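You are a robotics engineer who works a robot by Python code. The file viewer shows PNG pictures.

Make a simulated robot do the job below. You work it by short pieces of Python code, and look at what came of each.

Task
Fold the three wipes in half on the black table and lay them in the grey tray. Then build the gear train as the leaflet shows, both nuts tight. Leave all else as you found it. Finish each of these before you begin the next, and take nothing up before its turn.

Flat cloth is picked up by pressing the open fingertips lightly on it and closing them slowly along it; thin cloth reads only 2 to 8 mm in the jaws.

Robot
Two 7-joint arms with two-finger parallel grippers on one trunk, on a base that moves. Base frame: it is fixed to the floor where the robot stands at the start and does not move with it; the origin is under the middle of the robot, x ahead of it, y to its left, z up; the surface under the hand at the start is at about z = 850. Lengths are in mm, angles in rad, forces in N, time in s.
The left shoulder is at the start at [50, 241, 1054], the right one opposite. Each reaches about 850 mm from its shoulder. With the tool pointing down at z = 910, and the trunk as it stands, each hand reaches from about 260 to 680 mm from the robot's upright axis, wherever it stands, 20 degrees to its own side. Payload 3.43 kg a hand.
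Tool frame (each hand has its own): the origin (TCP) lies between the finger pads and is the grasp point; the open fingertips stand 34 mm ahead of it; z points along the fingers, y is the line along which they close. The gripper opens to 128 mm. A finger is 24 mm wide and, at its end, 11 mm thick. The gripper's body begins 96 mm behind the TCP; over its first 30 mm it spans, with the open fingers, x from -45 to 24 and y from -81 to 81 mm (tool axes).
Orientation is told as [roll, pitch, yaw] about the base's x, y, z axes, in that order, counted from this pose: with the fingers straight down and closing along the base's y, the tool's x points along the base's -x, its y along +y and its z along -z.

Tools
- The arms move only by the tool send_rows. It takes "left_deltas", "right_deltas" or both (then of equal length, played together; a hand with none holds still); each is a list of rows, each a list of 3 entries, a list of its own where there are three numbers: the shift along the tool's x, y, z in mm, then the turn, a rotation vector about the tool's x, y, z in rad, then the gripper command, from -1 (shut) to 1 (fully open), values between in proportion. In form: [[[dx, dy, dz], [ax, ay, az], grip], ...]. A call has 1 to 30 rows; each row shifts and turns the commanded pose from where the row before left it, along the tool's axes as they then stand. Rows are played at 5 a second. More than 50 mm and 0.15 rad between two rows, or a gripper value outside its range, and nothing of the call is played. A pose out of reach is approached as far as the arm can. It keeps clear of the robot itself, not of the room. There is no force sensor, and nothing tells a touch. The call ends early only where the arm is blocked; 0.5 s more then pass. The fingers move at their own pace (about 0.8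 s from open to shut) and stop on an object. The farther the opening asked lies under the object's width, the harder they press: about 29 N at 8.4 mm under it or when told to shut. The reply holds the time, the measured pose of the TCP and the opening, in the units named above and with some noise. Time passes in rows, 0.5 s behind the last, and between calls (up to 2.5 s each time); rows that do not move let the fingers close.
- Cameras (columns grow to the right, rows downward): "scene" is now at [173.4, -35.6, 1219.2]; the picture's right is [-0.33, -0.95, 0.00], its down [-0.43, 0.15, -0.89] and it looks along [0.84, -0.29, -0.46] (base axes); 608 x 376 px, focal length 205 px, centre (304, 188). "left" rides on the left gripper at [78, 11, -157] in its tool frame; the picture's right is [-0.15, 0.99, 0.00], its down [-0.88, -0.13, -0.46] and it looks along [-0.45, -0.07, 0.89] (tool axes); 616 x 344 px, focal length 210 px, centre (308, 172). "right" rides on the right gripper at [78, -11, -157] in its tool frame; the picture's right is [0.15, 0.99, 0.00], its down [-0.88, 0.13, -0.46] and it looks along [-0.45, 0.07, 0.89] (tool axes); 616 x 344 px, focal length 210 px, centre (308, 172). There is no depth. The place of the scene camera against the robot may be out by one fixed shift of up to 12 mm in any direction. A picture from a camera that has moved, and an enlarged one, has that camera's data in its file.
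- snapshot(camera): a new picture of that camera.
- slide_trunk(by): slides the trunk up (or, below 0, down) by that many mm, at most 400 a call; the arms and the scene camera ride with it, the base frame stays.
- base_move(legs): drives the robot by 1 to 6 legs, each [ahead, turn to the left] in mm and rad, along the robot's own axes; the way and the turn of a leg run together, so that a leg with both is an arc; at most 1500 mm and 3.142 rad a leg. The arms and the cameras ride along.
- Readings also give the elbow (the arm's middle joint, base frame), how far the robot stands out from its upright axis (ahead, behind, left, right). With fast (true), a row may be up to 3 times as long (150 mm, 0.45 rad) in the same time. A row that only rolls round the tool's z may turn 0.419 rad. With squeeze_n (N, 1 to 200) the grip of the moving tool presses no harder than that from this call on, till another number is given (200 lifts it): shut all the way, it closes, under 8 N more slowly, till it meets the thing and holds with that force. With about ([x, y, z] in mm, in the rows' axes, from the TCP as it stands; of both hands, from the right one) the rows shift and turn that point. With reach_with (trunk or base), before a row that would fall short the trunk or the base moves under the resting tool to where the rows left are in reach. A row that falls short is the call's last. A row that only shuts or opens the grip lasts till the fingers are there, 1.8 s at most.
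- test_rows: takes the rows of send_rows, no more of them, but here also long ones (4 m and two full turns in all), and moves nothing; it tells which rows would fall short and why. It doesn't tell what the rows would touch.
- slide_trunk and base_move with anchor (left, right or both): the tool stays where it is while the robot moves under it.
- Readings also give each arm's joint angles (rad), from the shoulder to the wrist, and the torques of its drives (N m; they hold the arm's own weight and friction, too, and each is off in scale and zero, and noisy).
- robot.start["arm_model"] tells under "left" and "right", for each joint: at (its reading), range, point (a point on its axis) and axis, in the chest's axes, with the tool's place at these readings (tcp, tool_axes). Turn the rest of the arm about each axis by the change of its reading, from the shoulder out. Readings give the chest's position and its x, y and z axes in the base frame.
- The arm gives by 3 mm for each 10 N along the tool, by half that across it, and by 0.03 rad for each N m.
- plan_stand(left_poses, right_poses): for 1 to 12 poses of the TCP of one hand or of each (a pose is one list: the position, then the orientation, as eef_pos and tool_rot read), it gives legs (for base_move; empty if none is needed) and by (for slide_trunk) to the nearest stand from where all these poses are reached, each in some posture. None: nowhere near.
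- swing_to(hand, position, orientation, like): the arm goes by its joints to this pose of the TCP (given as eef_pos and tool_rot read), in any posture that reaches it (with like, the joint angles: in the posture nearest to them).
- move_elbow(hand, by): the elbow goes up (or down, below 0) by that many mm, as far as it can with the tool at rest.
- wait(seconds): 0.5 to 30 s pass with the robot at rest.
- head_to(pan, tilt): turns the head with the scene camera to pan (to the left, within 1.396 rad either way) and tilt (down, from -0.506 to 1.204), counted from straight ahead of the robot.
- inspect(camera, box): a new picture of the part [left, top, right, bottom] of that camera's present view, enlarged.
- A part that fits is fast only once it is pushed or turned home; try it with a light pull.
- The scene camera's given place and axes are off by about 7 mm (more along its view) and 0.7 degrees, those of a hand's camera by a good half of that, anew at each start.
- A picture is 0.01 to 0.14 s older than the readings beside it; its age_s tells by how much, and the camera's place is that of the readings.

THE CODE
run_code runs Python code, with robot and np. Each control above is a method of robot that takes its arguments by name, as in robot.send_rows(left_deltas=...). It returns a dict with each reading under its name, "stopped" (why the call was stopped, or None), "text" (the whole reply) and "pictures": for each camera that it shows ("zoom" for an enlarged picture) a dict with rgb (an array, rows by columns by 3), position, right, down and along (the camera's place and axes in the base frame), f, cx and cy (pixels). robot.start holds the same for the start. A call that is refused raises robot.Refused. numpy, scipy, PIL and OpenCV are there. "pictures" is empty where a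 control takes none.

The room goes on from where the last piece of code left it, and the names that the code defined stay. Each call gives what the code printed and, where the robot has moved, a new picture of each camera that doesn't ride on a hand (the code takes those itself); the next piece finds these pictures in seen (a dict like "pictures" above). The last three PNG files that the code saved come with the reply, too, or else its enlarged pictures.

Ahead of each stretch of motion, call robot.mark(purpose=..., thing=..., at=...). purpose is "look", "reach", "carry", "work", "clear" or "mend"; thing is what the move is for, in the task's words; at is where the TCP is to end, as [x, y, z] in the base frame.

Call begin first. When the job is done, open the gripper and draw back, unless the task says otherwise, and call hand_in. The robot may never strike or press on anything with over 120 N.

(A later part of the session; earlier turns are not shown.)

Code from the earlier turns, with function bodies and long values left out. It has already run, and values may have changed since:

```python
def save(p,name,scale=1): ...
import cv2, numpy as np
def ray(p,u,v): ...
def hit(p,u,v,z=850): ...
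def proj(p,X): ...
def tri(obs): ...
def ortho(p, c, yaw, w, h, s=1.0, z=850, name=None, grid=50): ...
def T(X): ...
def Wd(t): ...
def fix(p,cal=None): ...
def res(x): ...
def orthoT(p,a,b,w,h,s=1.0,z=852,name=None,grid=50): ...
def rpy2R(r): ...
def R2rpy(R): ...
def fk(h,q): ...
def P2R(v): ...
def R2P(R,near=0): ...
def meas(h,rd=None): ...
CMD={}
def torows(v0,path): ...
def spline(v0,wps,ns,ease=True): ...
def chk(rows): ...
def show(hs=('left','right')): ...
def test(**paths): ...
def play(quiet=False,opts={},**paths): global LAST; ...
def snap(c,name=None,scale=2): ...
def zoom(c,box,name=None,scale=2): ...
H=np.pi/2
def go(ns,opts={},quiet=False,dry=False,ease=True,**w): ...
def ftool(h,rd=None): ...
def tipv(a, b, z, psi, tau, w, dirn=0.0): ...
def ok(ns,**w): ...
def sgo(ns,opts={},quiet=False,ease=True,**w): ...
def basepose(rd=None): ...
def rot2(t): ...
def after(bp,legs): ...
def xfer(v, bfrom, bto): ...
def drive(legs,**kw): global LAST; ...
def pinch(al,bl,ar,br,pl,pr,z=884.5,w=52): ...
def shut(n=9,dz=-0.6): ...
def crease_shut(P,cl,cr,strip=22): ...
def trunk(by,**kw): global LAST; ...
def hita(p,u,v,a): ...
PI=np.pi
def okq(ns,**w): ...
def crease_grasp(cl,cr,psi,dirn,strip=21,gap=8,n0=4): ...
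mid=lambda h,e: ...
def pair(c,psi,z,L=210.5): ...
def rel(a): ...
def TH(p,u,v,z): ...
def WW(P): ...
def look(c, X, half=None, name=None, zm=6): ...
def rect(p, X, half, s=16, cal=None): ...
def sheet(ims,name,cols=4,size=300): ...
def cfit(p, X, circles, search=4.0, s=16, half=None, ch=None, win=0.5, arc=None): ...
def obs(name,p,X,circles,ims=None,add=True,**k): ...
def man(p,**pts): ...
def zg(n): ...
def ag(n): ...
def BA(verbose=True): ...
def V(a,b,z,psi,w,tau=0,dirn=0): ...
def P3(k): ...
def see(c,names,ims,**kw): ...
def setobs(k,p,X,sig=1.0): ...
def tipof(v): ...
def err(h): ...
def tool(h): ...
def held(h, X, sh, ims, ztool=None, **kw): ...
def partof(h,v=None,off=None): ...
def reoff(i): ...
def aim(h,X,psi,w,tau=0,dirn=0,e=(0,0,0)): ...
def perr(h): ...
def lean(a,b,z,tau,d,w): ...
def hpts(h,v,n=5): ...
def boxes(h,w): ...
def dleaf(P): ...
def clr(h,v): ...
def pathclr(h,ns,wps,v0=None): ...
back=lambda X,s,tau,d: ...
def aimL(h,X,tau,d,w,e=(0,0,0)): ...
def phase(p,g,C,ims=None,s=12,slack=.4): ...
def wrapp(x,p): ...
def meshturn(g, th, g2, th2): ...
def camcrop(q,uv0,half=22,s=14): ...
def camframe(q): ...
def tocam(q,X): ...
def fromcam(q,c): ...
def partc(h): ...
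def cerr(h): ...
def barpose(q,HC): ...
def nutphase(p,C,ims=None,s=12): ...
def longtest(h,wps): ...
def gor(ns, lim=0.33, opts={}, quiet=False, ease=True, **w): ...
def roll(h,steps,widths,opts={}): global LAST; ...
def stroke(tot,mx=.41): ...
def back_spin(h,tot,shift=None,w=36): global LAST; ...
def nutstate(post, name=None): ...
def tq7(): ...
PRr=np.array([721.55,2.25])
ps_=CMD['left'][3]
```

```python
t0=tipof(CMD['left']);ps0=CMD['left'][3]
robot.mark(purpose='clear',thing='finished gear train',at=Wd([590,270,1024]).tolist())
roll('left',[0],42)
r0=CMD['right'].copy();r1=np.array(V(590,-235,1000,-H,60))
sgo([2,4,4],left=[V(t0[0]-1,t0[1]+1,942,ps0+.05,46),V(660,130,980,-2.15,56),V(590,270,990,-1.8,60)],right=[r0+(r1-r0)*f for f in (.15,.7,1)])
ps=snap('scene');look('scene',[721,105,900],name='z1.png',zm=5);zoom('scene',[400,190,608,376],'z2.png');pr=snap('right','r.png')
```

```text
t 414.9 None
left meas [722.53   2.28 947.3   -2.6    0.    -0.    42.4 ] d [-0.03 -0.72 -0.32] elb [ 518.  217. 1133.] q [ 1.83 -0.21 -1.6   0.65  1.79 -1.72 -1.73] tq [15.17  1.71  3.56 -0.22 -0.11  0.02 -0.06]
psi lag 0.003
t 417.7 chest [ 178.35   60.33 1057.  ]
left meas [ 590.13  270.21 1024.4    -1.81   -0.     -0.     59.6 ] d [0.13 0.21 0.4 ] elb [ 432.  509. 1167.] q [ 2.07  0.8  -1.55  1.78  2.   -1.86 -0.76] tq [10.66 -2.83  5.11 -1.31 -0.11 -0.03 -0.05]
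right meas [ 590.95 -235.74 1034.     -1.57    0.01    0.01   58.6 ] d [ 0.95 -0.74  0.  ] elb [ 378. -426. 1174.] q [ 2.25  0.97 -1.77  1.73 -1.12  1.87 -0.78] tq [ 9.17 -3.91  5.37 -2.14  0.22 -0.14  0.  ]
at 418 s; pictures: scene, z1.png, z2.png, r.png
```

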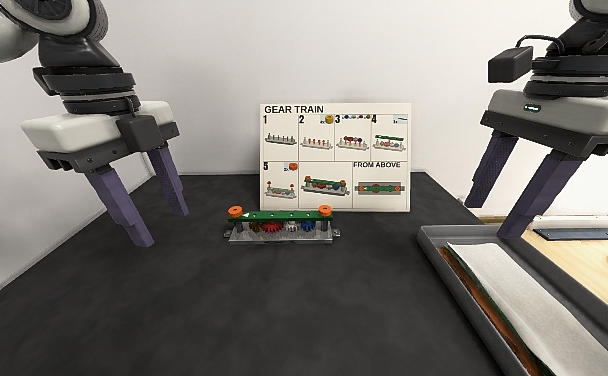

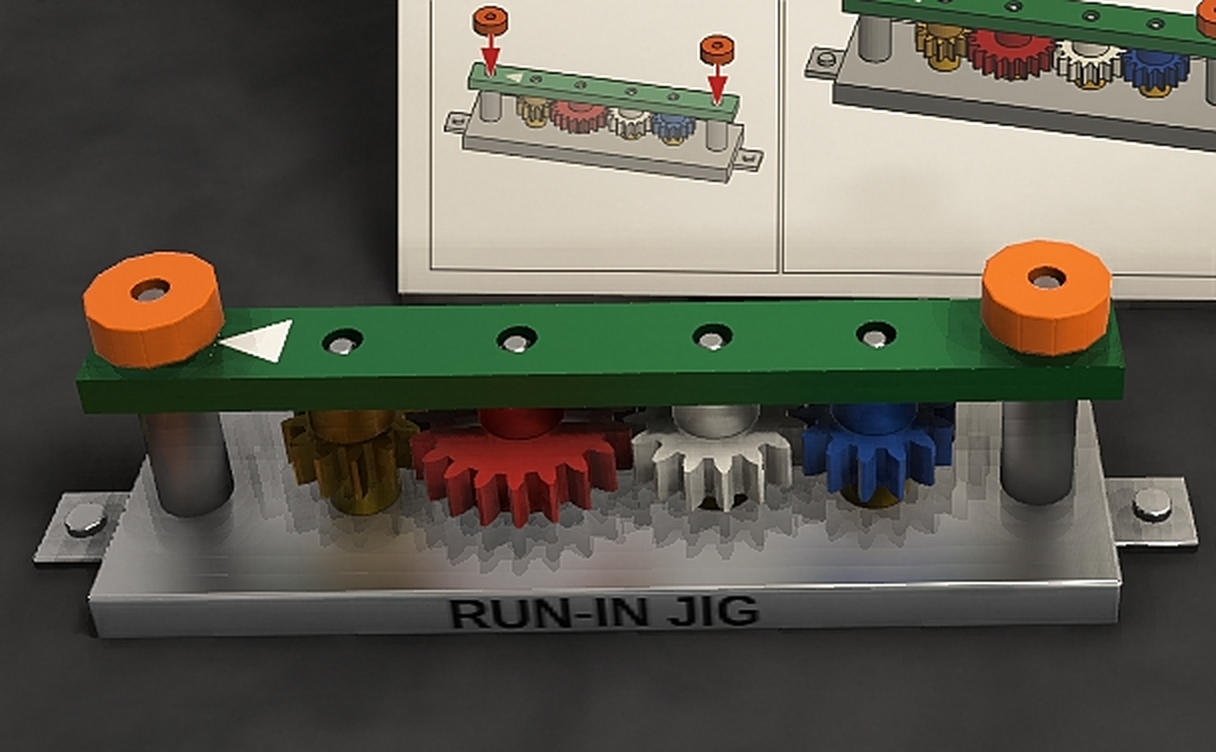

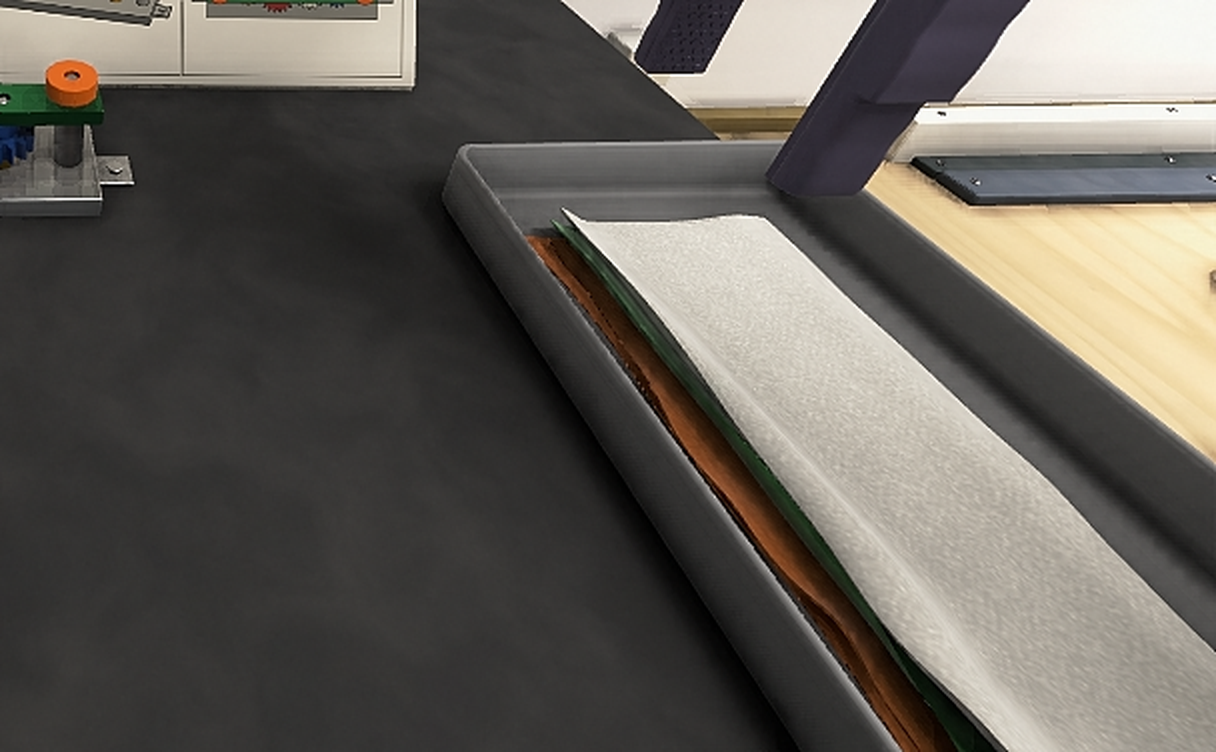

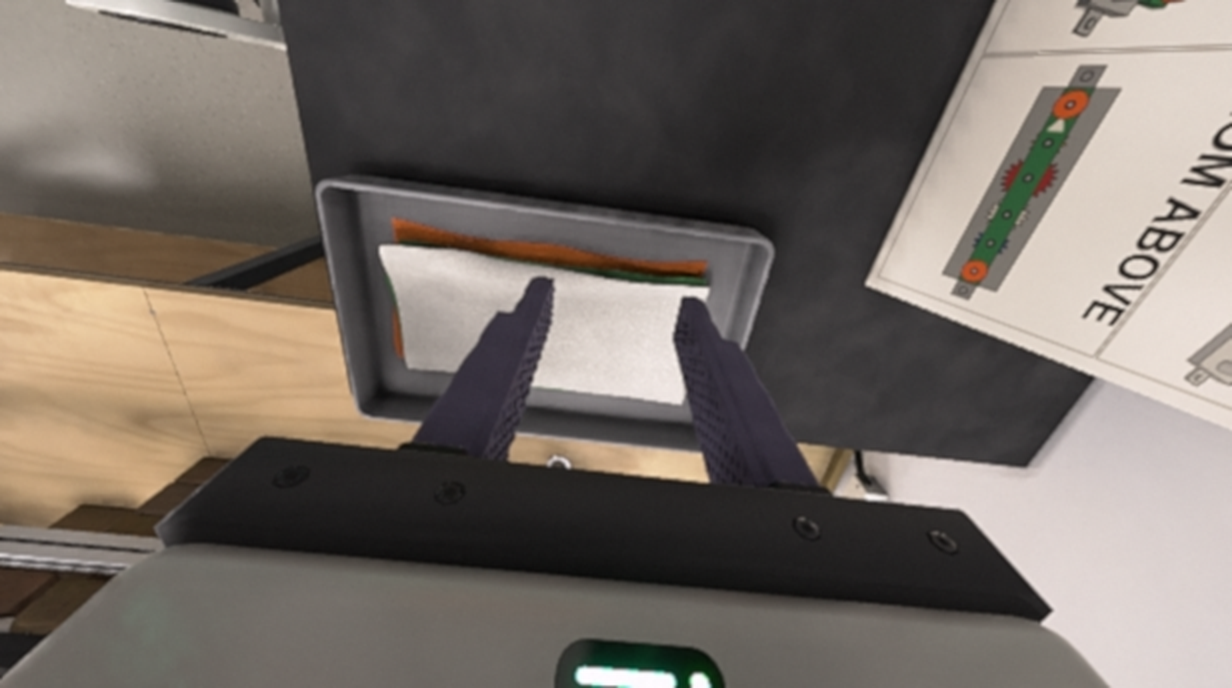

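Request:
hand_in()

```text
Handed in.
```

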